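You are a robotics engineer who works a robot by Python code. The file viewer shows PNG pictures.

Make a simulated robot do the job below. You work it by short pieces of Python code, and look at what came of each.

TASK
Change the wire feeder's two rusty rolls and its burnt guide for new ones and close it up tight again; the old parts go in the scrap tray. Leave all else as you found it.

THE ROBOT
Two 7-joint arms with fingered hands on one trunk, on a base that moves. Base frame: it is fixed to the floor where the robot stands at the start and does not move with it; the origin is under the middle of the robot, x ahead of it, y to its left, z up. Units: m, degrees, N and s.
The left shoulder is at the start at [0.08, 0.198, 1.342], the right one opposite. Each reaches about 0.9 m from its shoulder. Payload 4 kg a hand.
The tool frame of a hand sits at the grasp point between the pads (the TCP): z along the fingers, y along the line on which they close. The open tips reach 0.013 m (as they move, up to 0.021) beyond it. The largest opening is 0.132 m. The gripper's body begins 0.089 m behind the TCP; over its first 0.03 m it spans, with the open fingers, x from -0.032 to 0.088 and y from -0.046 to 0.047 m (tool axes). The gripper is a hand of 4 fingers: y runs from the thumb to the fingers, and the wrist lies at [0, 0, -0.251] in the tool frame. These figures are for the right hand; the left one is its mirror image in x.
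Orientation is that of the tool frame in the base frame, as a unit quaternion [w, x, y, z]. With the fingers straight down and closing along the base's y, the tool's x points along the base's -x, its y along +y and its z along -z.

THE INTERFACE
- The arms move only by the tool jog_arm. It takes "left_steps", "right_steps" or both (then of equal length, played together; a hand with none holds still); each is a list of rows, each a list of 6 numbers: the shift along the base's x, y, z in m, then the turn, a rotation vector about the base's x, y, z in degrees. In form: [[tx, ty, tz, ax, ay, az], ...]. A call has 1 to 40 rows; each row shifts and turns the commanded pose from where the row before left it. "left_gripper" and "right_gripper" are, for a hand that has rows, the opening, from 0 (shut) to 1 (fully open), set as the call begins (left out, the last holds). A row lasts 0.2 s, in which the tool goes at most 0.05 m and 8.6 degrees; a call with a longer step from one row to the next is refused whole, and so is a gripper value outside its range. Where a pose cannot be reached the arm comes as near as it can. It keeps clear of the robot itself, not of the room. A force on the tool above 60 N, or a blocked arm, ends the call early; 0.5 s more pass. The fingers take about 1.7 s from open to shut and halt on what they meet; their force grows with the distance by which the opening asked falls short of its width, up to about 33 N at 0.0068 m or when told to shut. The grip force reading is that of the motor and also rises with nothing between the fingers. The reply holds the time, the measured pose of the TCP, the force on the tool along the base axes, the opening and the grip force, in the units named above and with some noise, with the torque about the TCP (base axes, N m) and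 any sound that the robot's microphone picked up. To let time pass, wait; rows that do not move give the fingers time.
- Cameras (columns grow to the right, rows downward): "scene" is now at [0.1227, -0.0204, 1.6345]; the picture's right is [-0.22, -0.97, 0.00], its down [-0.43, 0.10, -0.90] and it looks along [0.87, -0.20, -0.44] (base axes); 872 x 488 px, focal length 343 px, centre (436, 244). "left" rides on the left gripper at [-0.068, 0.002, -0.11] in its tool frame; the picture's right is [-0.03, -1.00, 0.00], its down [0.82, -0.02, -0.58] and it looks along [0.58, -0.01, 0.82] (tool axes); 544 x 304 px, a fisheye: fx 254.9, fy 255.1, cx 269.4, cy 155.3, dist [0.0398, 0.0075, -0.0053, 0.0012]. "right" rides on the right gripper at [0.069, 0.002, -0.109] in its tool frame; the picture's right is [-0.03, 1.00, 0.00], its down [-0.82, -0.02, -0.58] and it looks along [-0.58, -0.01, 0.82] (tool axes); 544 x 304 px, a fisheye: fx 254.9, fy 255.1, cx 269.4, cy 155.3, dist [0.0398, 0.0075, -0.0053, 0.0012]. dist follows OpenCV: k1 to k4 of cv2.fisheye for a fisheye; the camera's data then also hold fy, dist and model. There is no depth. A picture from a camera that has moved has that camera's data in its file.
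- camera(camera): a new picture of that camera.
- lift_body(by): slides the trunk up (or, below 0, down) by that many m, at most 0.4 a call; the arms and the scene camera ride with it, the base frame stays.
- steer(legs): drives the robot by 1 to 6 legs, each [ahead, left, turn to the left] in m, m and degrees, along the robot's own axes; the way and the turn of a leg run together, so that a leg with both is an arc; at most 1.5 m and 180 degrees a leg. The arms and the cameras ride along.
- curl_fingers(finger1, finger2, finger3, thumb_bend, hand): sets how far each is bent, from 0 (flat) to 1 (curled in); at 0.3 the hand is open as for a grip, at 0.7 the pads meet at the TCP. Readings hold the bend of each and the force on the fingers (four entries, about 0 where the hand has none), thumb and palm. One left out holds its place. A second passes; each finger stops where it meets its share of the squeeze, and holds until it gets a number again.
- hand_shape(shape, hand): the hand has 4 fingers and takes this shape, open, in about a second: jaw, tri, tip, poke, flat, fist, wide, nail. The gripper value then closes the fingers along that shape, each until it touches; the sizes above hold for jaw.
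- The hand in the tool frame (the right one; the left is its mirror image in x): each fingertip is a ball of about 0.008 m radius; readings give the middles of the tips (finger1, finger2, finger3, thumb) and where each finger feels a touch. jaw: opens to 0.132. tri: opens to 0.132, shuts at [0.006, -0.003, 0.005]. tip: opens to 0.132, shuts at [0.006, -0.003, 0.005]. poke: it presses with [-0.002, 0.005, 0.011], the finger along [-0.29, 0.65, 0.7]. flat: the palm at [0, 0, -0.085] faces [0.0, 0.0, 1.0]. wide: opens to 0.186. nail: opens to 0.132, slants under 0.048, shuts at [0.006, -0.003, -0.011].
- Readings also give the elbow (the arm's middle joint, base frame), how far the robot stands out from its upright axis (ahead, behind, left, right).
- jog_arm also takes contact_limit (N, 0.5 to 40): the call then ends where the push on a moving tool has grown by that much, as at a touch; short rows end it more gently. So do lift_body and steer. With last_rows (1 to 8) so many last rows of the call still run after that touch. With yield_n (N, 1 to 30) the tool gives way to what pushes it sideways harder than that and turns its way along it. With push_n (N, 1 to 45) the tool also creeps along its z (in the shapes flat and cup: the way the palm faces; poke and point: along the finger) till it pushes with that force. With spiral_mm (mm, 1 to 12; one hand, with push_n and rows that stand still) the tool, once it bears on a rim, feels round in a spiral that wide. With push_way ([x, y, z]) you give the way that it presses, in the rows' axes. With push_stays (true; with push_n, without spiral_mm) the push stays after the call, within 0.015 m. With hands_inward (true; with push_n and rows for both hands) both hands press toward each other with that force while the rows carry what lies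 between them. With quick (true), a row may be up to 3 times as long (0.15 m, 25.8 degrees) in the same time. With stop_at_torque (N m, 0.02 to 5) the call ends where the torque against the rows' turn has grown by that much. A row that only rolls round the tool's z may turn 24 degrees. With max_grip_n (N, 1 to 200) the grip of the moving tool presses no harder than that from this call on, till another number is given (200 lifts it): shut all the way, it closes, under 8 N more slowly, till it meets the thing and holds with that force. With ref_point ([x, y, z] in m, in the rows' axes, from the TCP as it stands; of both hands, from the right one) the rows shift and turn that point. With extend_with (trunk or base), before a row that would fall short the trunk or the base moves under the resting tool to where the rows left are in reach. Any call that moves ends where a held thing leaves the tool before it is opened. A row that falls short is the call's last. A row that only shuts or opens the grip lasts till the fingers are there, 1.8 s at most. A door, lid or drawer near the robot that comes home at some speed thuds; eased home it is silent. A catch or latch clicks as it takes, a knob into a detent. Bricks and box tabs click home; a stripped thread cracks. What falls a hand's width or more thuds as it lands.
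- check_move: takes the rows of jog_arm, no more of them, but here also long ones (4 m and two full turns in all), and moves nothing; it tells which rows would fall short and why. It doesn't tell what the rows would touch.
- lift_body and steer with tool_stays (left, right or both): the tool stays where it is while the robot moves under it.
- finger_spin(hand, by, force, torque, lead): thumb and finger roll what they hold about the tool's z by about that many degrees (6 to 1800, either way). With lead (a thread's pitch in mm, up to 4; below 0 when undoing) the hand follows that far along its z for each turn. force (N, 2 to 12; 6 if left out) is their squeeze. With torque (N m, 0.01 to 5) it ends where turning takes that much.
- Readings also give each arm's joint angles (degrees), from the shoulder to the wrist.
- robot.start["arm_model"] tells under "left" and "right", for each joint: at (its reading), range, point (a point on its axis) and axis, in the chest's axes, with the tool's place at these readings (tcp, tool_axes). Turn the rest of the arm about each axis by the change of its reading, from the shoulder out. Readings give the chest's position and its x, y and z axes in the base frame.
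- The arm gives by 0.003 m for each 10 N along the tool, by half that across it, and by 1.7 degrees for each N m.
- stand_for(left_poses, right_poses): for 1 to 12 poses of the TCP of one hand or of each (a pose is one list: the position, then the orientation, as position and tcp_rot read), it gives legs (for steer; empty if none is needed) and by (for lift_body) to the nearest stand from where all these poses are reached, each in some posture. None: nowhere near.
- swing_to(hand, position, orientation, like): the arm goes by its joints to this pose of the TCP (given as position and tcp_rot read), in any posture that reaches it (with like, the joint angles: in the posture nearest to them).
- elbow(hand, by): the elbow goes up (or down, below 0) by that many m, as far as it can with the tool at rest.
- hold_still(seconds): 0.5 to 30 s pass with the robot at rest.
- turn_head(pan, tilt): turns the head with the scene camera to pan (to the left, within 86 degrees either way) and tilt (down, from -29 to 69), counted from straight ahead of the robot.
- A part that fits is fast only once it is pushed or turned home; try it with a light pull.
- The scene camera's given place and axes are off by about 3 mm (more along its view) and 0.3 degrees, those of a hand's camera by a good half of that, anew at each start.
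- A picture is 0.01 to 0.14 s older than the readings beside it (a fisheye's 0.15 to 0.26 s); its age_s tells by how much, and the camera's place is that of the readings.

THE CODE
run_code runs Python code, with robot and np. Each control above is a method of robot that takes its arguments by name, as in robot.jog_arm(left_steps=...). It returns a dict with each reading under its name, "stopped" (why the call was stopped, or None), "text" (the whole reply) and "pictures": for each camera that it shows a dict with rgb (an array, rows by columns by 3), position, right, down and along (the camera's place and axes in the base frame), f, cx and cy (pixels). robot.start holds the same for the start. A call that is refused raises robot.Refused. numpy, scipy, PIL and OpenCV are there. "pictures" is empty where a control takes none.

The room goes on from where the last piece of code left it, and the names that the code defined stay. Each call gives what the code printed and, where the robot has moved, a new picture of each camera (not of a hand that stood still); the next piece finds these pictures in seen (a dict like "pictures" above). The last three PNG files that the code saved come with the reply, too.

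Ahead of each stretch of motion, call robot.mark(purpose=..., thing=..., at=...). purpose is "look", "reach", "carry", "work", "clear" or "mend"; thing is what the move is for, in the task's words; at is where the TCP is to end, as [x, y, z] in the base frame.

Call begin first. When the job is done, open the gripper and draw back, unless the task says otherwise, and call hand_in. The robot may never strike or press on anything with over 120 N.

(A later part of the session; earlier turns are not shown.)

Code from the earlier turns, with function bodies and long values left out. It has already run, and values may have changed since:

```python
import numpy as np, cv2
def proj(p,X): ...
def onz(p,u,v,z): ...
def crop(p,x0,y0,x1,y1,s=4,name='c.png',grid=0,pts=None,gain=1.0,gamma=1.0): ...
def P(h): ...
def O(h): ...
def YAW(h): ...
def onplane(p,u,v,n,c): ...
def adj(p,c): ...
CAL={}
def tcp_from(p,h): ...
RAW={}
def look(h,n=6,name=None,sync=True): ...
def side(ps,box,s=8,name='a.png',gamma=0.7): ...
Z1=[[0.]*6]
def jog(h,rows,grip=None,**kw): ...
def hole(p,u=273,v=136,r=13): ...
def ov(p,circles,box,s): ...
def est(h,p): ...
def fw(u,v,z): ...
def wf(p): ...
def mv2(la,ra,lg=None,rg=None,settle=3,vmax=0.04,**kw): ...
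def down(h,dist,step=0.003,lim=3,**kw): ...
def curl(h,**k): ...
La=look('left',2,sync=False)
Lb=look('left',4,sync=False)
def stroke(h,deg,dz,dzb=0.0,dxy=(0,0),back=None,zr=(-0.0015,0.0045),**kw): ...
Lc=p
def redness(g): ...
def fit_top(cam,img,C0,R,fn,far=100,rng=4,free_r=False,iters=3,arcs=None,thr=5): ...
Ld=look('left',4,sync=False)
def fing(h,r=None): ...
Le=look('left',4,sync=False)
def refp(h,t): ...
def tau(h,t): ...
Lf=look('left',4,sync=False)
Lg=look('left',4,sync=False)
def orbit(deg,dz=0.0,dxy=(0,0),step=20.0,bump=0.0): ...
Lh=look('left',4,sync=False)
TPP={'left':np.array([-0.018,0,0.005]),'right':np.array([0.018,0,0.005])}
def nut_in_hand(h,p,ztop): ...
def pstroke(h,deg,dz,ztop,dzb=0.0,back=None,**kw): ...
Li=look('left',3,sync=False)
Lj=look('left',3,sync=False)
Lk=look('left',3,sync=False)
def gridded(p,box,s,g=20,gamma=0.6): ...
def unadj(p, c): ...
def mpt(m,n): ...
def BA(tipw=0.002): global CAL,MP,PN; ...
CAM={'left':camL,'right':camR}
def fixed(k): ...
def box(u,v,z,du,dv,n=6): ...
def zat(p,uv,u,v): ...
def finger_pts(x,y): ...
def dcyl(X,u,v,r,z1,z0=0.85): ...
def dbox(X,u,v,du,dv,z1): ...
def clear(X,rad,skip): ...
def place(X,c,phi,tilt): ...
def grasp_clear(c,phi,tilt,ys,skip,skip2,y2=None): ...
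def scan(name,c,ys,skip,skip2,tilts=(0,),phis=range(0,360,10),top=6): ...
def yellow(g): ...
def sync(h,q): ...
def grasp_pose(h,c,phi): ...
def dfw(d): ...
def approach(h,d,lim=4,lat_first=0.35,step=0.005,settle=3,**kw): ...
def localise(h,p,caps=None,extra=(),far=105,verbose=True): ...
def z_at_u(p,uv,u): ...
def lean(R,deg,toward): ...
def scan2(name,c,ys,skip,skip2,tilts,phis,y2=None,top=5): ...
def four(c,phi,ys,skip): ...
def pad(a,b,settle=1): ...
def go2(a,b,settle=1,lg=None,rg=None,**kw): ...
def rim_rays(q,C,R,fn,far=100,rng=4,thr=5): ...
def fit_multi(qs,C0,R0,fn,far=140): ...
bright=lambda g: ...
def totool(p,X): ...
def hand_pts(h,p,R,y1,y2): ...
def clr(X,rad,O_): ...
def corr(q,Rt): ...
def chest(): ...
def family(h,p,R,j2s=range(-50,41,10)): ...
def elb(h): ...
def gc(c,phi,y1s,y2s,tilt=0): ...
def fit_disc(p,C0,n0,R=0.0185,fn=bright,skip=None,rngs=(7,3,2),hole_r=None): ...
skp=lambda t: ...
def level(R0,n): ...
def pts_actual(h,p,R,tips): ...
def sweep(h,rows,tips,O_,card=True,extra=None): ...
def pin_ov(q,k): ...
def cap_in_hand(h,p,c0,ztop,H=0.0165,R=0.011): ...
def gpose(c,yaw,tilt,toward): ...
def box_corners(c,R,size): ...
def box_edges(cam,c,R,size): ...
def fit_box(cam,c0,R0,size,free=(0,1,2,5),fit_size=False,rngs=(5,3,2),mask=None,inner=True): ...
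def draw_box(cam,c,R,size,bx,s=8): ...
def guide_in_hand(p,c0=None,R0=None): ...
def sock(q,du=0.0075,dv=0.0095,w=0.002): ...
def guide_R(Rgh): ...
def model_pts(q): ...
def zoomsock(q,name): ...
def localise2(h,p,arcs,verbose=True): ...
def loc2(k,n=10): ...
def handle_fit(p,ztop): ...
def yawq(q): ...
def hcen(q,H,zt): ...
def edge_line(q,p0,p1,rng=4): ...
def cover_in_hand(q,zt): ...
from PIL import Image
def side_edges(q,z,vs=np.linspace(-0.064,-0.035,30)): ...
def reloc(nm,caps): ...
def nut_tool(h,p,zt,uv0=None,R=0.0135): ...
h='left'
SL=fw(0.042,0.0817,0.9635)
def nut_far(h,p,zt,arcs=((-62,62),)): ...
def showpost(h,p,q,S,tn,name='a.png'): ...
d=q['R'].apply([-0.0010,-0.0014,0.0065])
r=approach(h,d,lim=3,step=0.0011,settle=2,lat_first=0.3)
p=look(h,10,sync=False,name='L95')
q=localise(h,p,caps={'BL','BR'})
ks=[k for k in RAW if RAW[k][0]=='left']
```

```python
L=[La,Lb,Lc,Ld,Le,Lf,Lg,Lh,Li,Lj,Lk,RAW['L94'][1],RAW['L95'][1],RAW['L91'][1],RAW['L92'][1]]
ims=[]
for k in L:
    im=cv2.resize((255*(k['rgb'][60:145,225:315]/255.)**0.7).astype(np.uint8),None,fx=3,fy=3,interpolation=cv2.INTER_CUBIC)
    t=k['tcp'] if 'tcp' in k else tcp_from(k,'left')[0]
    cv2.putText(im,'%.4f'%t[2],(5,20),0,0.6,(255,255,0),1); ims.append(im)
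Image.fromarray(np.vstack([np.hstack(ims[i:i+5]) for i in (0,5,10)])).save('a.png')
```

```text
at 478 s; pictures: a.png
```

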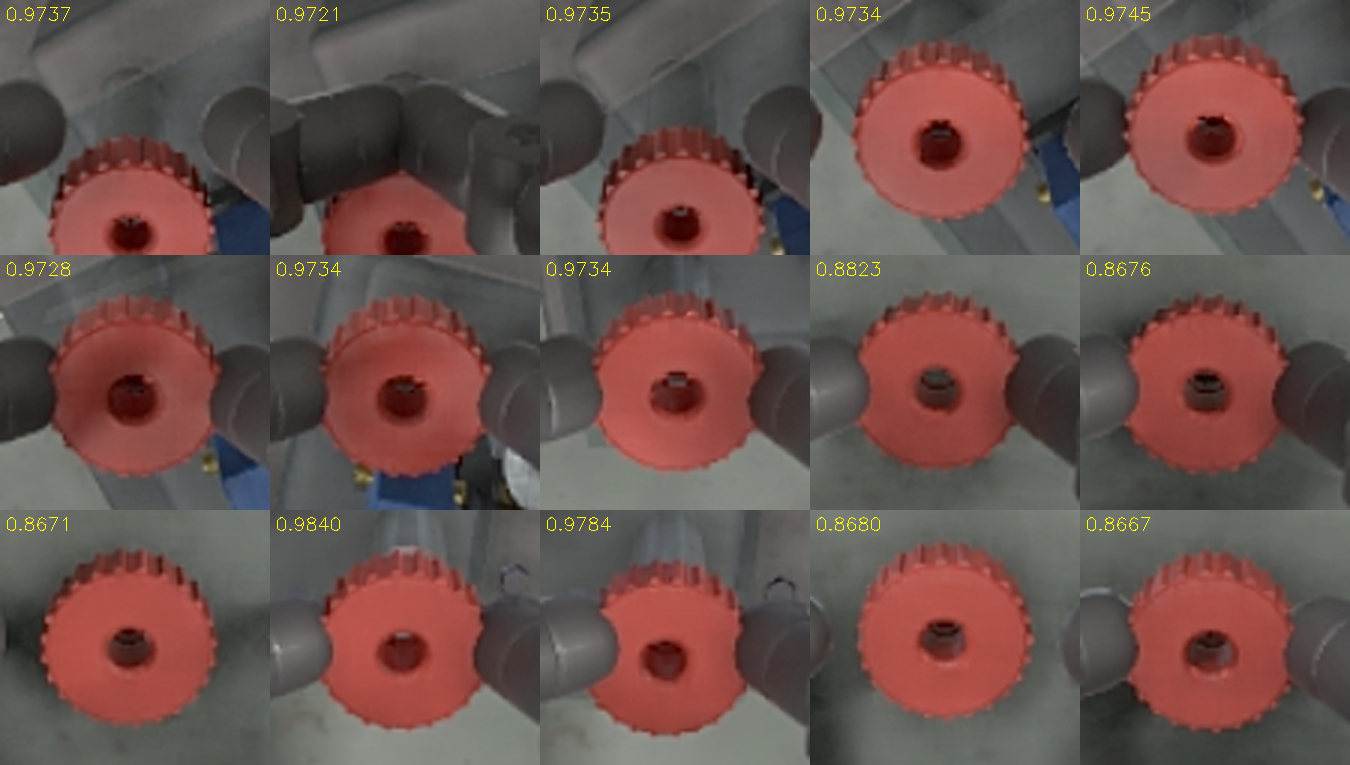

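```python
robot.mark(purpose='work',thing='left cover nut',at=[float(x) for x in P(h)])
tn=np.array([-0.0168,0.0008,0.005]); dx=O(h).apply([0.0005,0.0004,0])
rows=orbit(-205,0.0,dxy=dx[:2],step=8.2)
print(len(rows),np.abs(np.array(rows)[:,5]).max())
r=jog(h,rows+Z1*2,ref_point=refp(h,tn),push_n=3,stop_at_torque=0.15); fing(h,r); print('tau',tau(h,tn),'yaw',YAW(h)); elb(h)
p=look(h,8,sync=False,name='L96'); print(nut_far(h,p,0.0022))
Image.fromarray(p['rgb'].astype('uint8')).resize((1088,608),Image.LANCZOS).save('a.png')
side([RAW['L95'][1],p],(225,55,315,145),6,'b.png')
```

```text
28 7.854406130268199
t 484.3 p [0.6294, -0.0385, 0.977] F [3.44, 0.14, 2.56] T [0.01, -0.11, 0.06] w 0.0139 gf 20.1 j7 -124.2 ['stops so far: 2']
    [[-0.0185, 0.0161, 0.0041], [0.0178, 0.0063, 0.0042], [0.0184, -0.0036, 0.0039], [-0.019, -0.0161, 0.0035]] [17.7, 0.1, 0.0, 0.0, 17.6, 0.1] ['left_touch: [[-0.0179, 0.0153, 0.0036], -, -, [-0.0174, -0.0112, 0.0038]]']
tau 0.04504961121531997 yaw -13.097541336774983
   q [-32.8, -65.4, 80.5, 85.2, 136.4, 124.3, -124.2] link end [-0.051  0.28  -0.07 ] elbow [ 0.015  0.238 -0.222] chest z 1.4325
left tcp by camera [ 0.6313 -0.0377  0.9769] minus reading (mm) [ 1.9439  0.8357 -0.1011] z [ 0.0049  0.0019 -1.    ]
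((264.12718341658723, 110.34240065494502), array([-0.0157,  0.0024,  0.0022]), (array([-0.015 ,  0.0017,  0.0022]), 0.013292908519029341, 0.3062949794494135, 62))
at 484 s; pictures: scene, left, a.png, b.png
```

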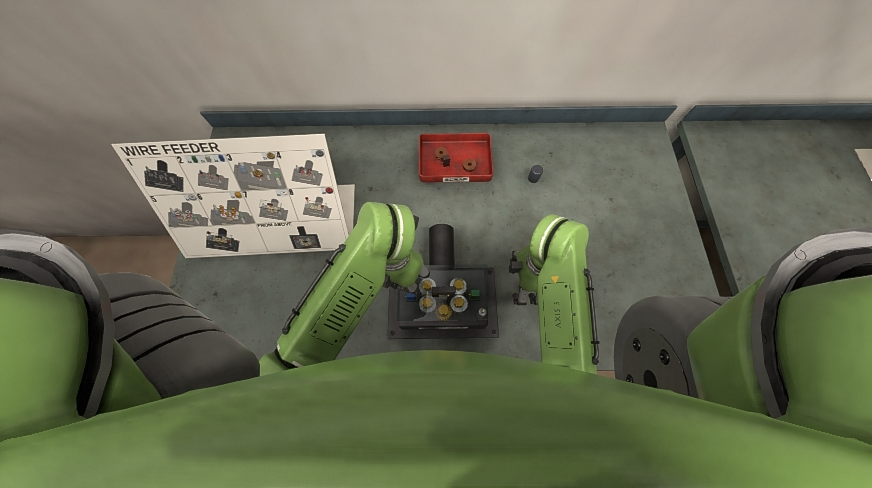

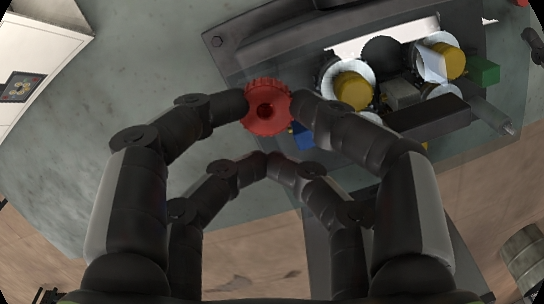

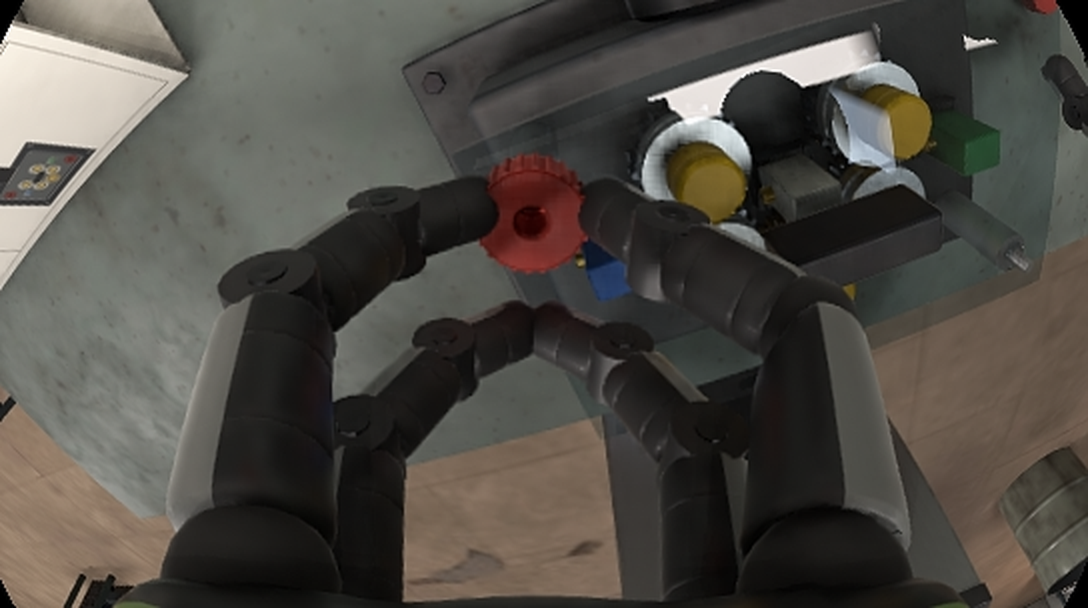

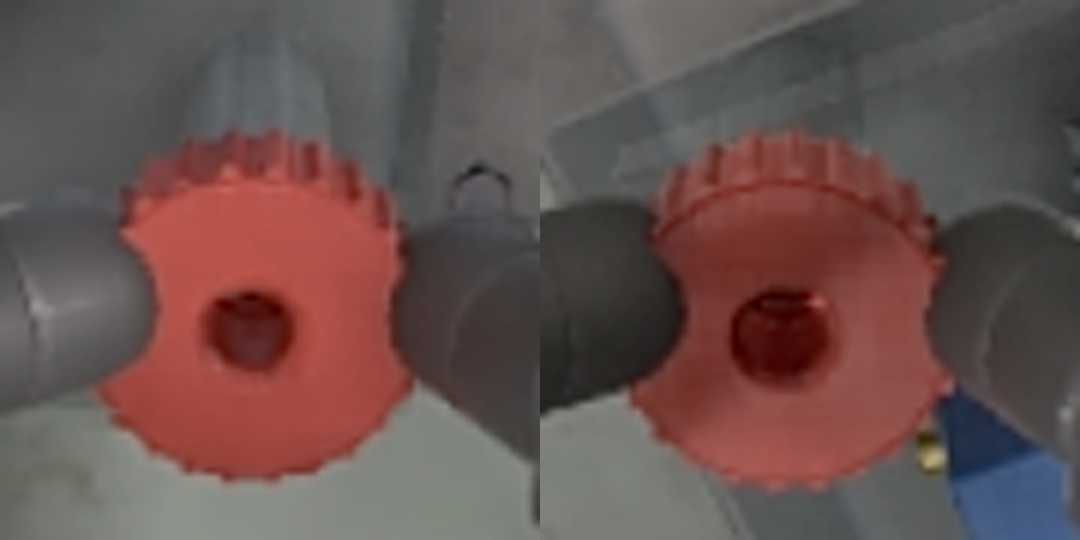

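```python
def nutpose(h,p,zt0):
    uv=hole(p,*proj(CAM[h],[TPP[h][0],0,zt0])); t=onplane(CAM[h],*uv,[0,0,1],zt0)
    a=fit_top(CAM[h],p['rgb'],t,0.0135,redness,far=100,rng=5,free_r=False)
    return t,a[0],a[2]
for nm,z in (('L90',0.0285),('L91',0.003)): print(nm,nutpose('left',RAW[nm][1],z),RAW[nm][1]['rgb'].shape)
print('Lk',nutpose('left',Lk,0.002),'Ld',nutpose('left',Ld,0.002),Ld['tcp'])
def swing(h,deg,tnow,dz,grip=0.28):
    dxy=O(h).apply([tnow[0]-TPP[h][0],tnow[1],0])[:2]
    rows=Z1+orbit(deg,dz,dxy=dxy,step=23,bump=0.005)+Z1*3
    r=jog(h,rows,grip=grip,ref_point=refp(h,TPP[h]),quick=True); print('   yaw',YAW(h)); elb(h)
    return r
r=swing(h,280,[-0.016,0.0016],-0.002)
p=look(h,6,sync=False,name='L97'); print(nutpose(h,p,0.001))
Image.fromarray(p['rgb'].astype('uint8')).resize((1088,608),Image.LANCZOS).save('a.png')
side([Ld,Lk,p],(225,55,315,145),5,'b.png')
```

```text
L90 (array([-0.0182,  0.0009,  0.0285]), array([-0.0178,  0.0006,  0.0278]), 0.17927843146007166) (304, 544, 3)
L91 (array([-0.0194,  0.0004,  0.003 ]), array([-0.0196,  0.0001,  0.0017]), 0.22241321597730335) (304, 544, 3)
Lk (array([-0.0182,  0.0005,  0.002 ]), array([-0.0206,  0.0011, -0.0026]), 0.2223978819137706) Ld (array([-0.0171,  0.0008,  0.002 ]), array([-0.0183,  0.0004,  0.0002]), 0.2399900069778012) [ 0.6313 -0.0332  0.9734]
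t 489.6 p [0.6452, -0.0204, 0.9725] F [-0.31, -0.1, -0.22] T [-0.05, 0.01, -0.01] w 0.0367 gf 0.1 j7 129.4 ['stops so far: 2']
   yaw -93.40289429115401
   q [-27.6, -35.5, 39.5, 110.9, 115.5, 153.0, 129.4] link end [-0.009  0.243 -0.137] elbow [ 0.034  0.221 -0.302] chest z 1.4305
left tcp by camera [ 0.6452 -0.0229  0.9711] minus reading (mm) [ 0.0316 -2.4647 -1.44  ] z [ 0.0039  0.0022 -1.    ]
(array([-0.0162,  0.0016,  0.001 ]), array([-0.0188,  0.0015, -0.0042]), 0.16100555456515322)
at 490 s; pictures: scene, left, a.png, b.png
```

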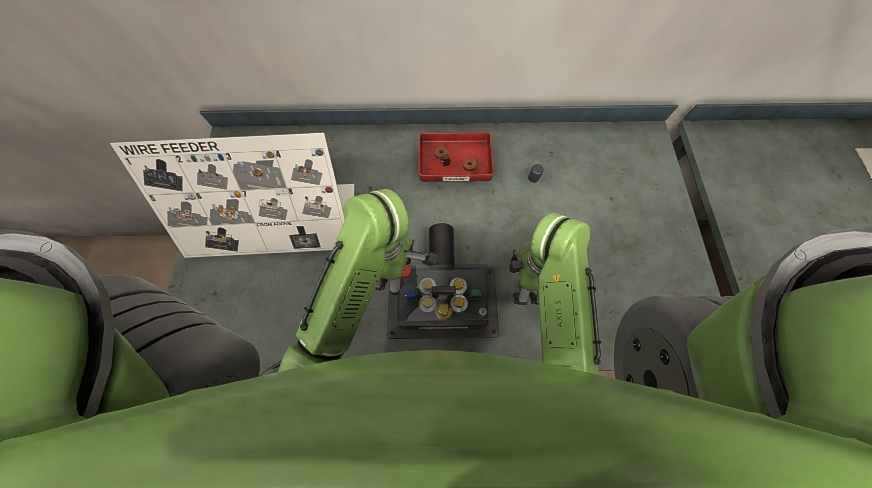

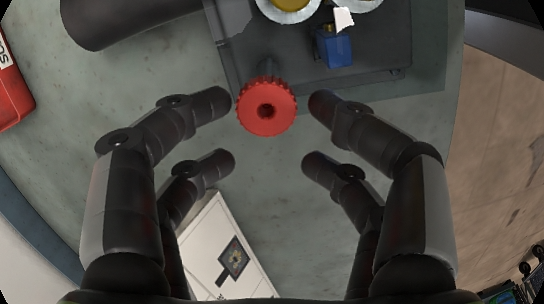

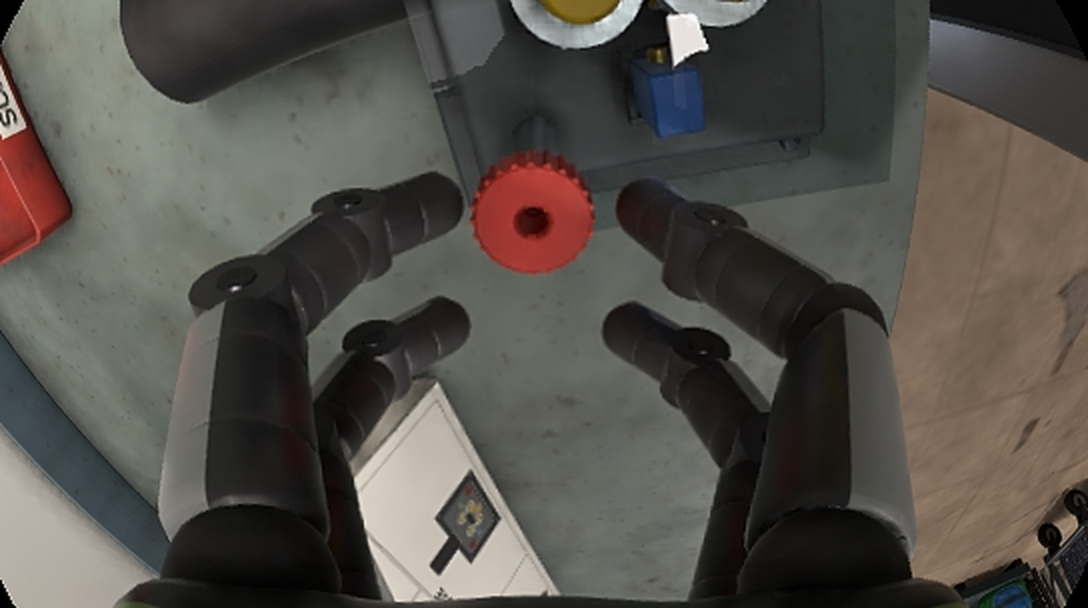

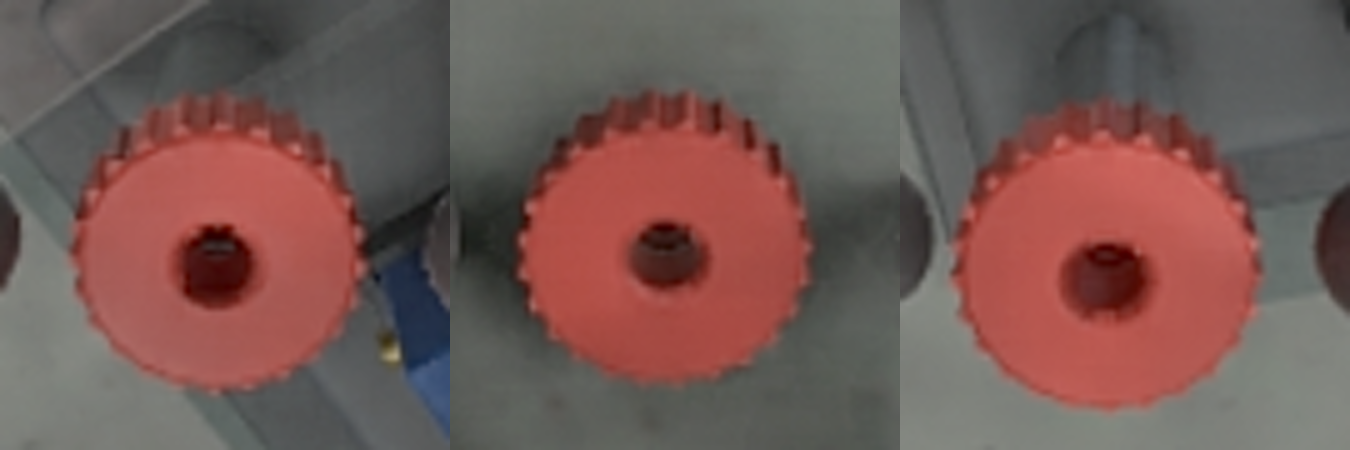

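```python
def turn(h,deg,dz,tn,dz0=0.0,lim=0.12,step=20,**kw):
    d=O(h).apply([tn[0]-TPP[h][0],tn[1],0]); d[2]=dz0
    rows=[list(map(float,np.r_[d,0,0,0]))]+Z1+orbit(deg,dz,step=step)+Z1*3
    r=jog(h,rows,grip=0.0,ref_point=refp(h,TPP[h]),quick=True,stop_at_torque=lim,**kw); fing(h,r); print('   yaw',YAW(h),'tau %.3f'%tau(h,TPP[h]))
    return r
r=turn(h,-290,-0.0008,[-0.0187,0.0015],0.0035,lim=0.15)
p=look(h,4,sync=False,name='L98'); print(nutpose(h,p,0.000))
side([RAW['L96'][1],p],(225,55,315,145),5,'b.png')
```

```text
t 494.5 p [0.631, -0.0334, 0.975] F [2.66, -0.89, -0.03] T [-0.01, -0.02, -0.02] w 0.0134 gf 19.9 j7 -140.8 ['stops so far: 2']
    [[-0.0183, 0.0185, 0.0054], [0.0183, 0.0037, 0.0037], [0.0181, -0.0062, 0.0048], [-0.0192, -0.0165, 0.0045]] [18.7, 0.0, 0.1, 0.0, 18.7, 0.1] ['left_touch: [[-0.0182, 0.0129, 0.005], -, -, [-0.0181, -0.013, 0.0054]]']
   yaw -23.541252018020838 tau -0.026
left tcp by camera [ 0.6318 -0.0338  0.9741] minus reading (mm) [ 0.8266 -0.373  -0.8628] z [-0.0001  0.0012 -1.    ]
(array([-0.0162,  0.0004,  0.    ]), array([-0.0154,  0.0004,  0.0013]), 0.24990707204628057)
at 494 s; pictures: scene, left, b.png
```

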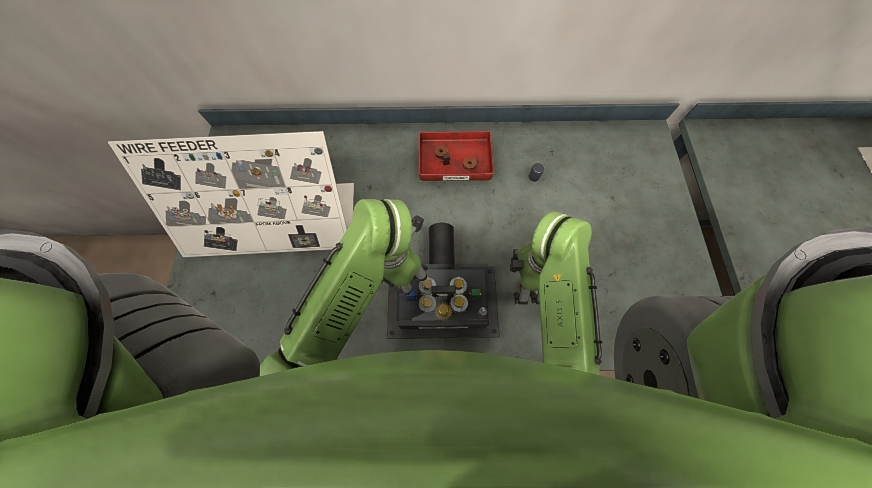

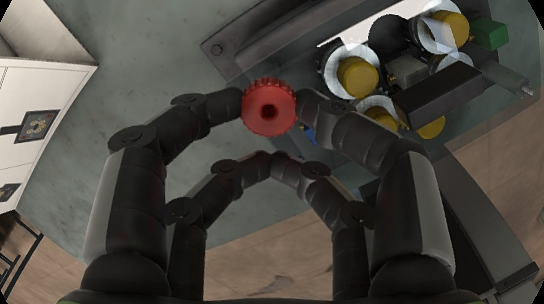

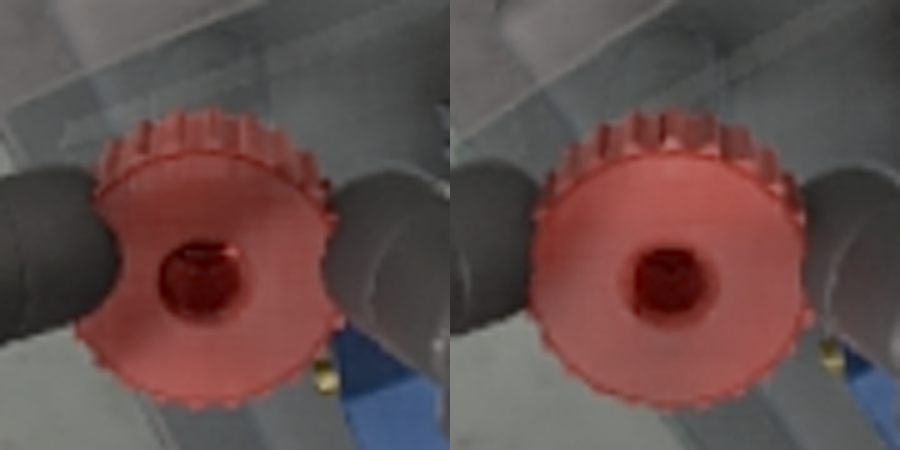

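```python
def stroke(h,deg,ztop,tnow,dzb=0.0,lim=0.09,step=20,back=None,pitch=0.001,name=None):
    r=swing(h,-deg if back is None else back,tnow,dzb)
    p=look(h,4,sync=False,name=name); z=(p['tcp'][2]+P(h)[2])/2; t,c,e=nutpose(h,p,z-ztop); print('   open',t,c,'top by size %.4f'%(z-c[2]),'z %.4f'%z)
    F=np.linalg.norm(r.get(h+'_mean force',r[h+'_ft_force']))
    if r['stopped'] or F>2 or abs(t[1])>0.0035 or abs(t[0]-TPP[h][0])>0.0035 or abs(z-ztop)>0.004: raise RuntimeError('check')
    tn=(t+c)/2
    r=turn(h,deg,pitch*deg/360,tn,max(ztop-0.0005,0.9735)-z,lim=lim,step=step)
    q=look(h,3,sync=False); z=(q['tcp'][2]+P(h)[2])/2; t,c,e=nutpose(h,q,z-ztop-pitch*deg/360); print('   shut',t,'z %.4f'%z)
    return r,t,p,q
TOT=495
r,t,p1,q1=stroke(h,-290,0.976,[-0.0165,0.0004],0.0); TOT+=290
if not r['stopped']:
    r,t,p2,q2=stroke(h,-290,0.9752,t,0.0); TOT+=290
    side([p1,q1,p2,q2],(225,55,315,145),4,'b.png')
```

```text
t 500.0 p [0.6468, -0.021, 0.9745] F [-0.05, -0.05, -0.18] T [-0.04, -0.02, 0.02] w 0.0375 gf 0.1 j7 129.3 ['stops so far: 2']
   yaw -93.32403052804543
   q [-27.5, -36.6, 41.6, 109.9, 115.6, 153.2, 129.3] link end [-0.011  0.244 -0.135] elbow [ 0.034  0.22  -0.299] chest z 1.4293
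left tcp by camera [ 0.6464 -0.0213  0.9736] minus reading (mm) [-0.4022 -0.2804 -0.9462] z [ 0.0013 -0.0007 -1.    ]
   open [-0.0186  0.0007 -0.002 ] [-0.0182  0.001  -0.0014] top by size 0.9755 z 0.9740
t 504.4 p [0.6306, -0.0323, 0.9755] F [2.17, -2.25, -0.1] T [-0.02, 0.01, 0.0] w 0.0143 gf 19.9 j7 -142.4 ['stops so far: 2']
    [[-0.0194, 0.0172, 0.0031], [0.018, 0.006, 0.0039], [0.0183, -0.0026, 0.0037], [-0.0183, -0.0181, 0.0049]] [18.0, 0.0, 0.1, 0.0, 18.8, 0.0] ['left_touch: [[-0.0189, 0.0134, 0.0038], -, -, [-0.0189, -0.013, 0.0051]]']
   yaw -23.765517720581947 tau 0.025
left tcp by camera [ 0.6304 -0.0329  0.9748] minus reading (mm) [-0.1838 -0.5824 -0.7355] z [-0.0009  0.0002 -1.    ]
   shut [-0.0173  0.0002 -0.0001] z 0.9751
t 509.5 p [0.646, -0.0224, 0.9741] F [-0.17, -0.1, -0.05] T [-0.02, -0.03, 0.05] w 0.0369 gf 0.1 j7 130.6 ['stops so far: 2']
   yaw -93.56464796573923
   q [-27.9, -37.0, 42.2, 109.3, 116.5, 151.9, 130.6] link end [-0.012  0.245 -0.134] elbow [ 0.034  0.221 -0.298] chest z 1.4307
left tcp by camera [ 0.6466 -0.023   0.9747] minus reading (mm) [ 0.5767 -0.6181  0.6056] z [ 0.0042 -0.0001 -1.    ]
   open [-0.0171  0.0013 -0.0008] [-0.0169  0.0014 -0.0001] top by size 0.9745 z 0.9744
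t 514.0 p [0.6299, -0.0327, 0.9761] F [-1.45, -3.19, 0.45] T [-0.05, 0.01, -0.04] w 0.0142 gf 19.9 j7 -141.4 ['stops so far: 2']
    [[-0.0176, 0.0184, 0.0041], [0.0177, 0.0054, 0.0041], [0.018, -0.0038, 0.005], [-0.0186, -0.0177, 0.0049]] [17.6, 0.0, 0.1, 0.1, 21.3, 0.1] ['left_touch: [[-0.0186, 0.0131, 0.0045], -, -, [-0.0186, -0.0138, 0.0052]]']
   yaw -23.653302929996123 tau 0.028
left tcp by camera [ 0.6322 -0.0319  0.9732] minus reading (mm) [ 2.2988  0.78   -2.9185] z [-0.0029 -0.     -1.    ]
   shut [-0.0178  0.      0.0002] z 0.9746
at 514 s; pictures: scene, b.png
```

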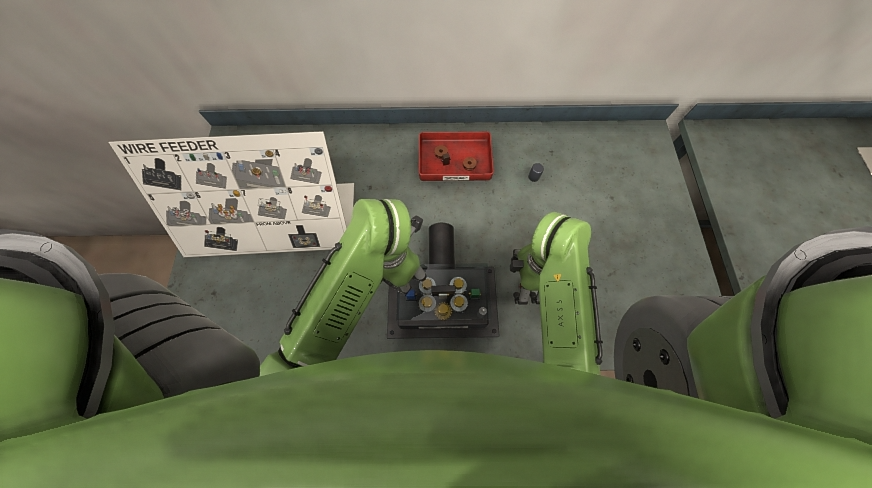

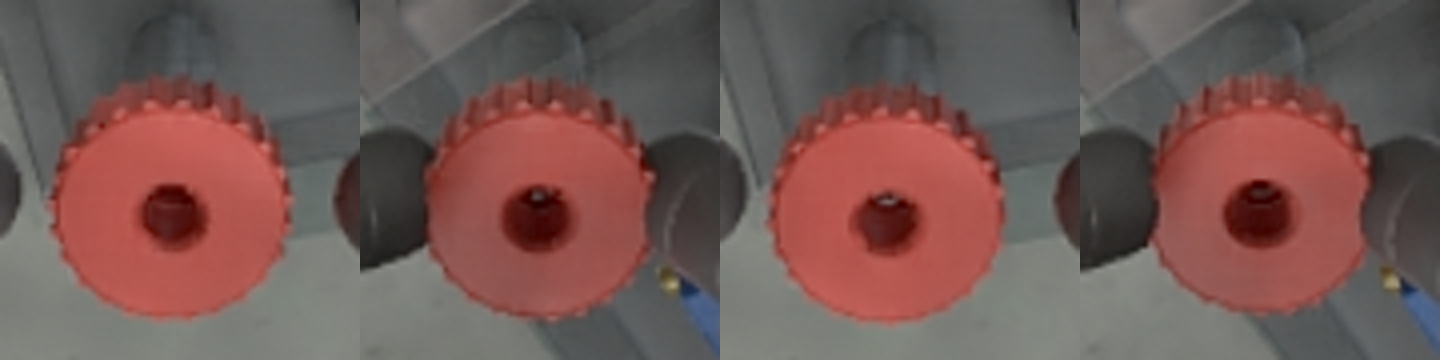

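```python
r,t,p1,q1=stroke(h,-290,0.9740,t,-0.0005,lim=0.09,step=16); TOT+=290
print(r['stopped']); side([p1,q1],(225,55,315,145),4,'b.png')
```

```text
t 519.0 p [0.6482, -0.0208, 0.9751] F [-0.06, 0.13, -0.11] T [0.02, 0.0, 0.02] w 0.0365 gf 0.1 j7 130.0 ['stops so far: 2']
   yaw -93.3239027292763
   q [-27.2, -36.7, 42.6, 108.7, 116.5, 152.2, 130.0] link end [-0.012  0.243 -0.135] elbow [ 0.036  0.219 -0.298] chest z 1.4306
left tcp by camera [ 0.6486 -0.0204  0.974 ] minus reading (mm) [ 0.4012  0.4177 -1.0712] z [ 0.0011 -0.0025 -1.    ]
   open [-0.0188 -0.0006  0.0006] [-0.0188 -0.0008  0.0004] top by size 0.9742 z 0.9746
t 524.3 p [0.6293, -0.0324, 0.971] F [1.04, -4.33, -0.01] T [0.02, 0.07, -0.04] w 0.0136 gf 20.1 j7 -141.8 ['stops so far: 2']
    [[-0.0182, 0.0175, 0.0035], [0.0183, 0.0043, 0.0045], [0.0182, -0.0053, 0.0032], [-0.0194, -0.0168, 0.0048]] [16.7, 0.0, 0.1, 0.1, 20.4, 0.1] ['left_touch: [[-0.019, 0.013, 0.0037], -, -, [-0.018, -0.013, 0.0049]]']
   yaw -23.652988181532205 tau 0.037
left tcp by camera [ 0.6296 -0.0318  0.9705] minus reading (mm) [ 0.257   0.5569 -0.4578] z [-0.0032 -0.0025 -1.    ]
   shut [-0.0179  0.0002 -0.0024] z 0.9708
None
at 524 s; pictures: scene, left, b.png
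```

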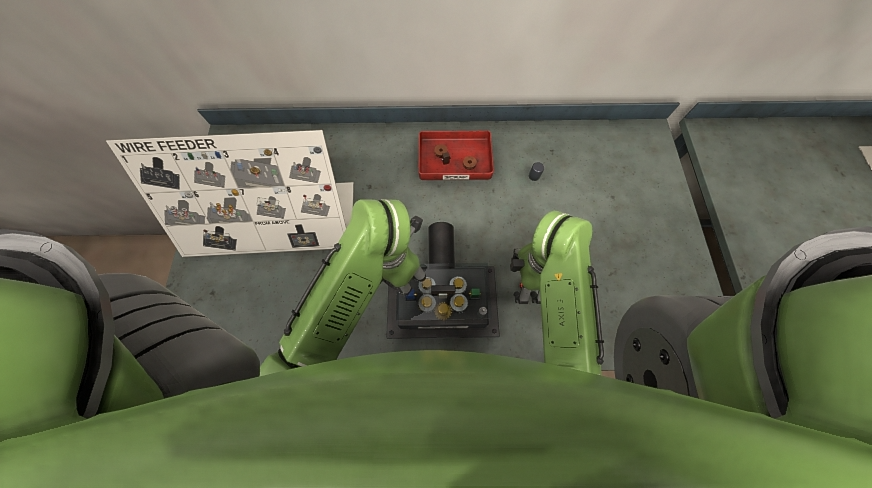

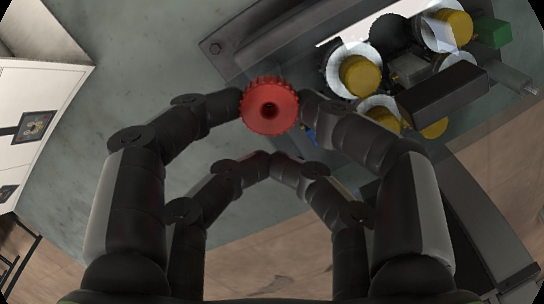

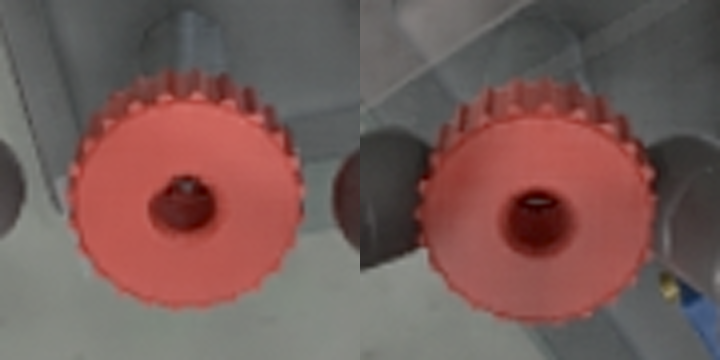

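```python
r,t,p1,q1=stroke(h,-290,0.9732,t,0.0030,lim=0.09,step=11,pitch=0.0004); TOT+=290
print(r['stopped']); side([p1,q1],(225,55,315,145),4,'b.png')
```

```text
t 529.5 p [0.6471, -0.0216, 0.9765] F [0.21, -0.21, 0.2] T [0.01, -0.02, 0.0] w 0.0394 gf 0.0 j7 131.3 ['stops so far: 2']
   yaw -93.24077045545674
   q [-27.3, -39.8, 47.6, 106.0, 117.5, 150.9, 131.3] link end [-0.018  0.247 -0.129] elbow [ 0.034  0.22  -0.29 ] chest z 1.4277
left tcp by camera [ 0.6478 -0.0209  0.9747] minus reading (mm) [ 0.695   0.6635 -1.8278] z [-0.0003 -0.0004 -1.    ]
   open [-0.0183 -0.0001  0.0024] [-0.0192  0.      0.001 ] top by size 0.9746 z 0.9756
t 536.8 p [0.6299, -0.0324, 0.973] F [-1.24, -0.57, 0.19] T [0.01, 0.09, -0.03] w 0.0132 gf 19.7 j7 -140.4 ['stops so far: 2']
    [[-0.0186, 0.0191, 0.0048], [0.0191, 0.0035, 0.0036], [0.0184, -0.0051, 0.0036], [-0.0187, -0.0163, 0.0044]] [18.1, 0.0, 0.0, 0.0, 19.2, 0.0] ['left_touch: [[-0.0185, 0.0144, 0.005], -, -, [-0.0184, -0.0117, 0.0054]]']
   yaw -22.956986418449297 tau -0.010
left tcp by camera [ 0.6299 -0.0334  0.972 ] minus reading (mm) [ 0.0316 -1.0182 -1.0458] z [ 0.0019  0.0031 -1.    ]
   shut [-0.0177  0.001  -0.0004] z 0.9725
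None
at 537 s; pictures: scene, b.png
```

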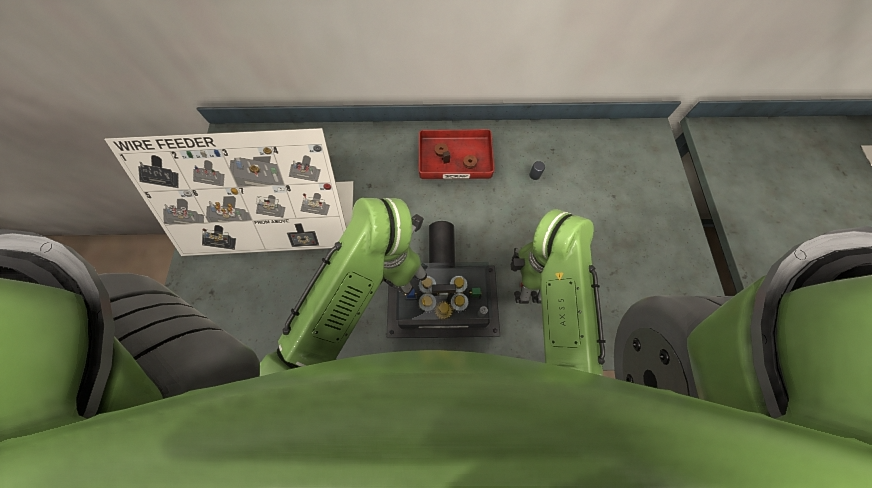

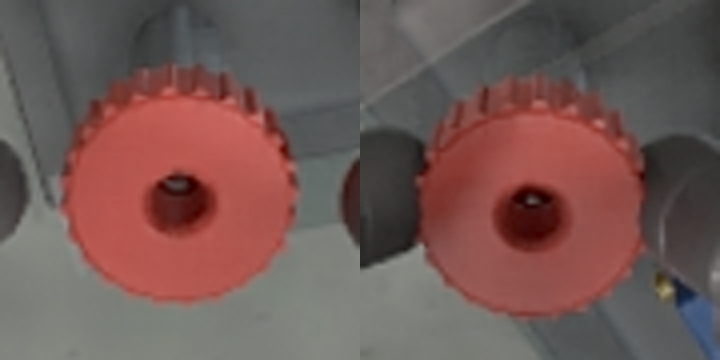

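```python
r,t,p2,q2=stroke(h,-290,0.9728,t,0.0005,lim=0.09,step=10,pitch=0.0004); TOT+=290
print(r['stopped']); side([Ld,p1,p2,q2],(225,55,315,145),4,'b.png')
```

```text
t 541.5 p [0.6496, -0.0208, 0.9741] F [0.05, 0.0, -0.1] T [0.01, 0.01, -0.01] w 0.0379 gf 0.1 j7 131.9 ['stops so far: 2']
   yaw -93.24070680491418
   q [-27.1, -39.5, 47.1, 106.0, 118.4, 149.8, 131.9] link end [-0.017  0.246 -0.129] elbow [ 0.034  0.22  -0.291] chest z 1.4274
left tcp by camera [ 0.6491 -0.0203  0.9723] minus reading (mm) [-0.5022  0.5271 -1.8035] z [ 0.0027 -0.0016 -1.    ]
   open [-0.0189 -0.0013  0.0004] [-0.0192 -0.0011 -0.0004] top by size 0.9736 z 0.9732
t 549.2 p [0.6304, -0.0329, 0.9738] F [5.92, -4.83, -0.18] T [0.03, 0.07, 0.0] w 0.0137 gf 19.9 j7 -143.3 ['stops so far: 2']
    [[-0.0183, 0.0191, 0.0033], [0.018, 0.0039, 0.0051], [0.0178, -0.0059, 0.0055], [-0.0186, -0.0176, 0.0036]] [17.1, 0.0, 0.0, 0.0, 19.5, 0.1] ['left_touch: [[-0.0184, 0.0133, 0.0043], -, -, [-0.018, -0.0123, 0.0044]]']
   yaw -23.54104607128857 tau 0.026
left tcp by camera [ 0.632  -0.0339  0.9734] minus reading (mm) [ 1.5942 -0.972  -0.4118] z [-0.0039  0.0016 -1.    ]
   shut [-0.0162  0.0004  0.0011] z 0.9736
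None
at 549 s; pictures: scene, b.png
```

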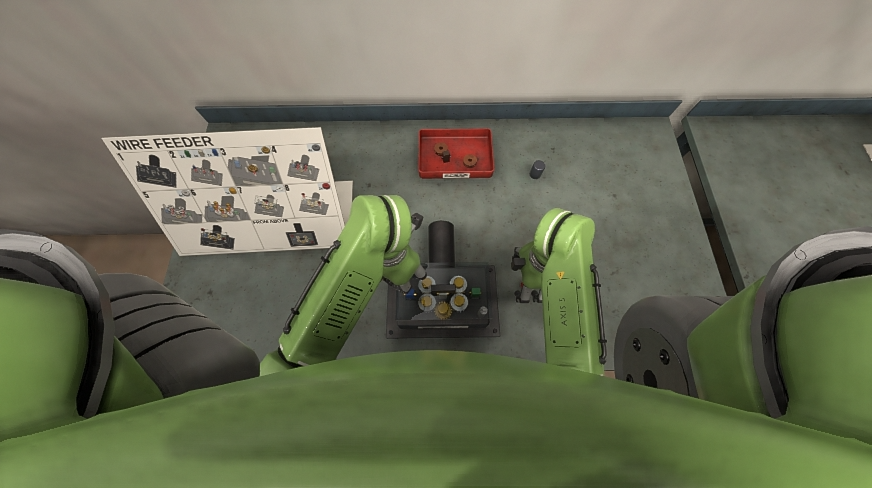

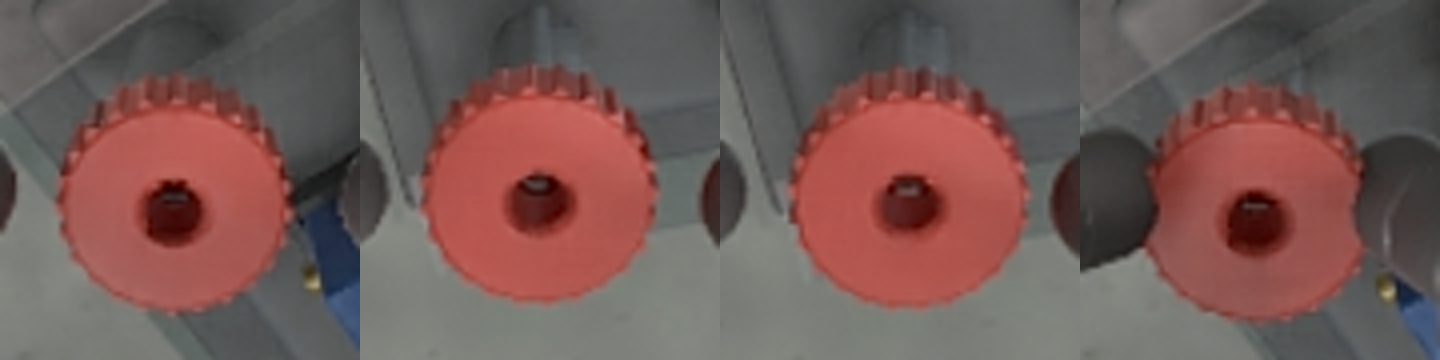

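```python
r,t,p2,q2=stroke(h,-290,0.9725,t,0.0000,lim=0.09,step=10,pitch=0.0002); TOT+=290
print(r['stopped']); side([Ld,p1,p2,q2],(225,55,315,145),4,'b.png')
```

```text
t 555.4 p [0.6457, -0.0211, 0.974] F [-0.13, -0.27, 0.12] T [-0.01, 0.0, 0.04] w 0.0371 gf 0.1 j7 130.2 ['stops so far: 2']
   yaw -93.07874861180638
   q [-27.5, -39.4, 46.4, 107.7, 116.1, 152.5, 130.2] link end [-0.017  0.247 -0.13 ] elbow [ 0.033  0.221 -0.292] chest z 1.4238
left tcp by camera [ 0.645  -0.0201  0.9735] minus reading (mm) [-0.6524  0.9696 -0.5216] z [ 0.0015 -0.0004 -1.    ]
   open [-0.019   0.002   0.0012] [-0.0194  0.0022  0.0005] top by size 0.9732 z 0.9737
t 562.7 p [0.631, -0.0329, 0.9735] F [0.62, -1.45, -0.06] T [-0.01, 0.04, 0.0] w 0.0135 gf 19.8 j7 -142.1 ['stops so far: 2']
    [[-0.0181, 0.0176, 0.0051], [0.0183, 0.0061, 0.0039], [0.0187, -0.0044, 0.0053], [-0.0171, -0.0178, 0.0046]] [18.0, 0.0, 0.0, 0.0, 19.4, 0.1] ['left_touch: [[-0.018, 0.013, 0.005], -, -, [-0.0186, -0.0132, 0.0046]]']
   yaw -23.181609135775815 tau 0.015
left tcp by camera [ 0.6314 -0.0327  0.9732] minus reading (mm) [ 0.4226  0.1898 -0.3024] z [-0.0033  0.0034 -1.    ]
   shut [-0.0175  0.0001  0.001 ] z 0.9733
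None
at 563 s; pictures: scene, b.png
```

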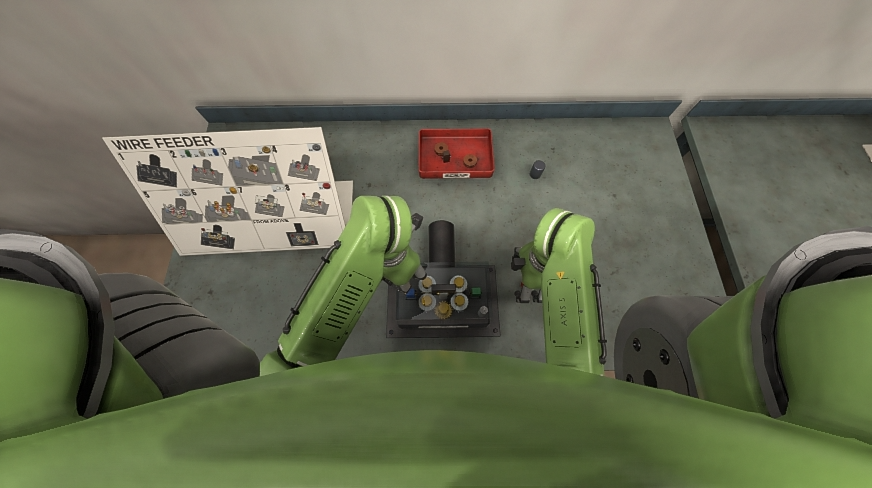

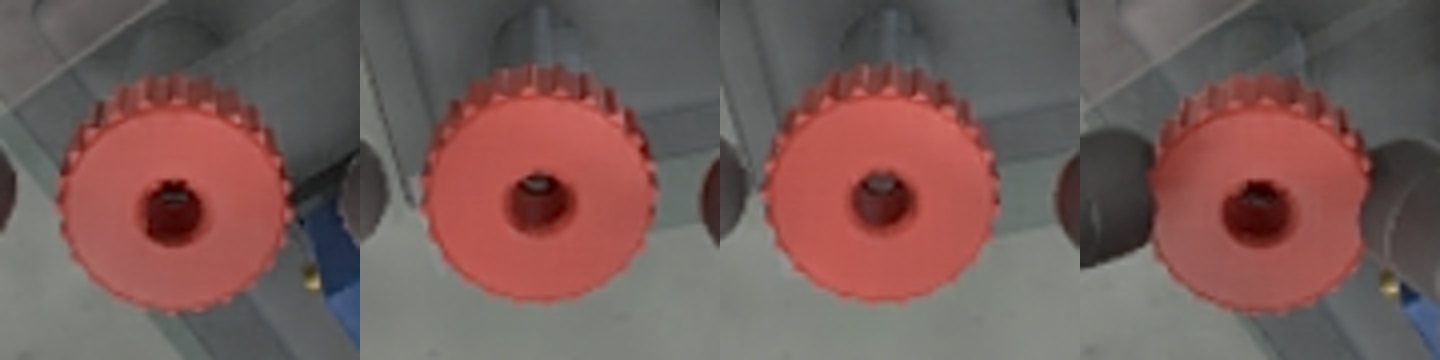

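```python
def prep(h,p):
    if 'tcp' in p and 'R' in p: return p
    t,R=tcp_from(p,h); q=adj(p,CAL[h]); q['tcp']=t; q['R']=R; return q
def nut_h(h,p,S,caps,z0=0.973):
    p=prep(h,p); q=localise(h,p,caps=caps,verbose=False)
    uv=hole(p,*proj(q,[S[0],S[1],z0])); C0=onz(q,*uv,z0)
    C,R,e,n=fit_top(q,p['rgb'],C0,0.0135,redness,far=62,rng=5,free_r=True)
    # far rim mid point and hole: height at which they lie on the stud's axis
    o=q['position']; ax=np.array(S[:2])-o[:2]; D=np.linalg.norm(ax); ax/=D
    def zz(X,r): return o[2]-(o[2]-X[2])*(D+r)/((X[:2]-o[:2])@ax)
    far=np.r_[C[:2]+R*ax,z0]
    return 'yaw %.0f n %d z by hole %.4f by rim %.4f side %.4f'%(yawq(q),len(q['E']),zz(C0,0),zz(far,0.0135),np.cross(ax,C[:2]-S[:2]))
for nm,k in (('L12',RAW['L12'][1]),('L13',RAW['L13'][1]),('L14',RAW['L14'][1]),('La',La),('Lc',Lc),('Ld',Ld),('Le',Le),('Lf',Lf),('Lg',Lg),('Lh',Lh),('L95',RAW['L95'][1]),('L96',RAW['L96'][1]),('L98',RAW['L98'][1]),('q1',q1),('q2',q2)):
    try: print(nm,nut_h('left',k,SL,{'BL','BR','FL','FR'} if nm in('L12','L13','L14') else {'BL','BR'}))
    except Exception as e: print(nm,'err',e)
print(r['text'])
```

```text
L12 yaw 75 n 108 z by hole 0.9700 by rim 0.9697 side 0.0008
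L13 yaw 75 n 115 z by hole 0.9695 by rim 0.9693 side 0.0006
L14 yaw -20 n 76 z by hole 0.9718 by rim 0.9722 side -0.0002
La yaw -20 n 63 z by hole 0.9719 by rim 0.9722 side -0.0006
Lc yaw -26 n 72 z by hole 0.9726 by rim 0.9730 side -0.0005
Ld yaw -26 n 95 z by hole 0.9732 by rim 0.9729 side -0.0004
Le yaw -26 n 90 z by hole 0.9740 by rim 0.9733 side -0.0006
Lf yaw -14 n 70 z by hole 0.9750 by rim 0.9749 side -0.0014
Lg yaw 24 n 22 z by hole 0.9705 by rim 0.9723 side -0.0003
Lh yaw -86 n 35 z by hole 0.9742 by rim 0.9741 side 0.0001
L95 yaw -169 n 96 z by hole 0.9759 by rim 0.9761 side 0.0001
L96 yaw -13 n 81 z by hole 0.9756 by rim 0.9763 side -0.0006
L98 yaw -24 n 90 z by hole 0.9764 by rim 0.9760 side -0.0005
q1 yaw -23 n 87 z by hole 0.9742 by rim 0.9735 side -0.0005
q2 yaw -23 n 91 z by hole 0.9727 by rim 0.9723 side -0.0008
time: 562.7
left_position: [0.631, -0.0329, 0.9735]
left_tcp_rot: [-0.003, 0.201, 0.98, 0.001]
left_ft_force: [0.2, -1.0, -0.5]
left_mean force: [0.62, -1.45, -0.06]
left_ft_torque: [-0.01, 0.04, 0.0]
left_grip_width: 0.0135
left_finger_force: 19.8
left_shape: jaw
left_bend: [0.64, 0.71, 0.72, 0.63]
left_finger forces: [18.0, 0.0, 0.0, 0.0, 19.4, 0.1]
left_fingertips: [[-0.0181, 0.0176, 0.0051], [0.0183, 0.0061, 0.0039], [0.0187, -0.0044, 0.0053], [-0.0171, -0.0178, 0.0046]]
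left_touch: [[-0.018, 0.013, 0.005], -, -, [-0.0186, -0.0132, 0.0046]]
left_joint angles: [-31.5, -60.6, 74.6, 91.8, 129.8, 134.6, -142.1]
left_elbow: [0.3461, 0.0769, 1.1772]
right_position: [0.6879, -0.3037, 0.9071]
right_tcp_rot: [-0.002, 0.771, -0.637, -0.001]
right_ft_force: [-0.1, 0.4, -0.5]
right_mean force: [0.03, -0.43, 0.21]
right_ft_torque: [0.04, 0.03, -0.02]
right_grip_width: 0.0466
right_finger_force: 0.1
right_shape: tip
right_bend: [0.56, 0.56, 0.56, 0.56]
right_finger forces: [0.0, 0.1, 0.0, 0.1, 0.0, 0.0]
right_fingertips: [[0.0172, 0.031, 0.0054], [-0.0181, 0.0317, 0.0053], [-0.0175, -0.0302, 0.0049], [0.0179, -0.0296, 0.0053]]
right_joint angles: [0.8, -58.7, 60.9, 94.6, 139.5, 119.4, -41.9]
right_elbow: [0.3842, -0.353, 1.1552]
left joints allow a turn about the tool's z of: [30.0, -330.0]
trunk travel left (down, up): [-0.833, 0.007]
robot x, y, heading: [0.3687, -0.1579, 10.4]
stands out: [0.365, 0.275, 0.352, 0.295]
chest position: [0.3699, -0.1587, 1.4119]
chest axes: [[0.9838, 0.1791, -0.0005], [-0.1791, 0.9838, 0.0003], [0.0006, -0.0002, 1.0]]
head pan, tilt: [0.0, 68.7]
stops so far: 2
at 563 s; pictures: none, as the robot has not moved
```

```python
r,t,p3,q3=stroke(h,-290,0.9723,t,0.0000,lim=0.09,step=10,pitch=0.0002); TOT+=290
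print(r['stopped']); side([Ld,p2,p3,q3],(225,55,315,145),4,'b.png')
try: print(nut_h('left',q3,SL,{'BL','BR'}))
except Exception as e: print(e)
```

```text
t 567.5 p [0.6473, -0.0228, 0.9753] F [0.35, -0.12, -0.04] T [0.0, 0.02, 0.02] w 0.0382 gf 0.1 j7 130.3 ['stops so far: 2']
   yaw -93.32414502699393
   q [-27.8, -40.7, 49.7, 105.5, 116.0, 152.4, 130.3] link end [-0.019  0.249 -0.127] elbow [ 0.036  0.22  -0.287] chest z 1.4211
left tcp by camera [ 0.6482 -0.0231  0.9738] minus reading (mm) [ 0.8809 -0.2603 -1.5133] z [-0.0008  0.0013 -1.    ]
   open [-0.0172  0.0001  0.0022] [-0.0175  0.0005  0.0022] top by size 0.9723 z 0.9745
t 573.8 p [0.6304, -0.0506, 0.9735] F [2.6, -1.2, 0.0] T [-0.05, -0.05, 0.02] w 0.0117 gf 20.0 j7 -78.8 ['stops so far: 2', 'stopped in row 27 (left hand): the torque grew by the amount asked; the commanded pose is now the measured one']
    [[-0.0185, 0.0186, 0.0046], [0.0177, 0.0044, 0.005], [0.0184, -0.005, 0.0052], [-0.0189, -0.0175, 0.0056]] [17.8, 0.0, 0.1, 0.1, 20.3, 0.0] ['left_touch: [[-0.0178, 0.0132, 0.0045], -, -, [-0.0189, -0.0127, 0.0048]]']
   yaw 37.19581709451222 tau 0.066
left tcp by camera [ 0.6313 -0.0504  0.9732] minus reading (mm) [ 0.9096  0.1958 -0.2792] z [ 0.004   0.0016 -1.    ]
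   shut [-0.0185  0.0001  0.0012] z 0.9734
stopped in row 27 (left hand): the torque grew by the amount asked; the commanded pose is now the measured one
yaw 37 n 30 z by hole 0.9717 by rim 0.9734 side -0.0018
at 574 s; pictures: scene, left, b.png
```

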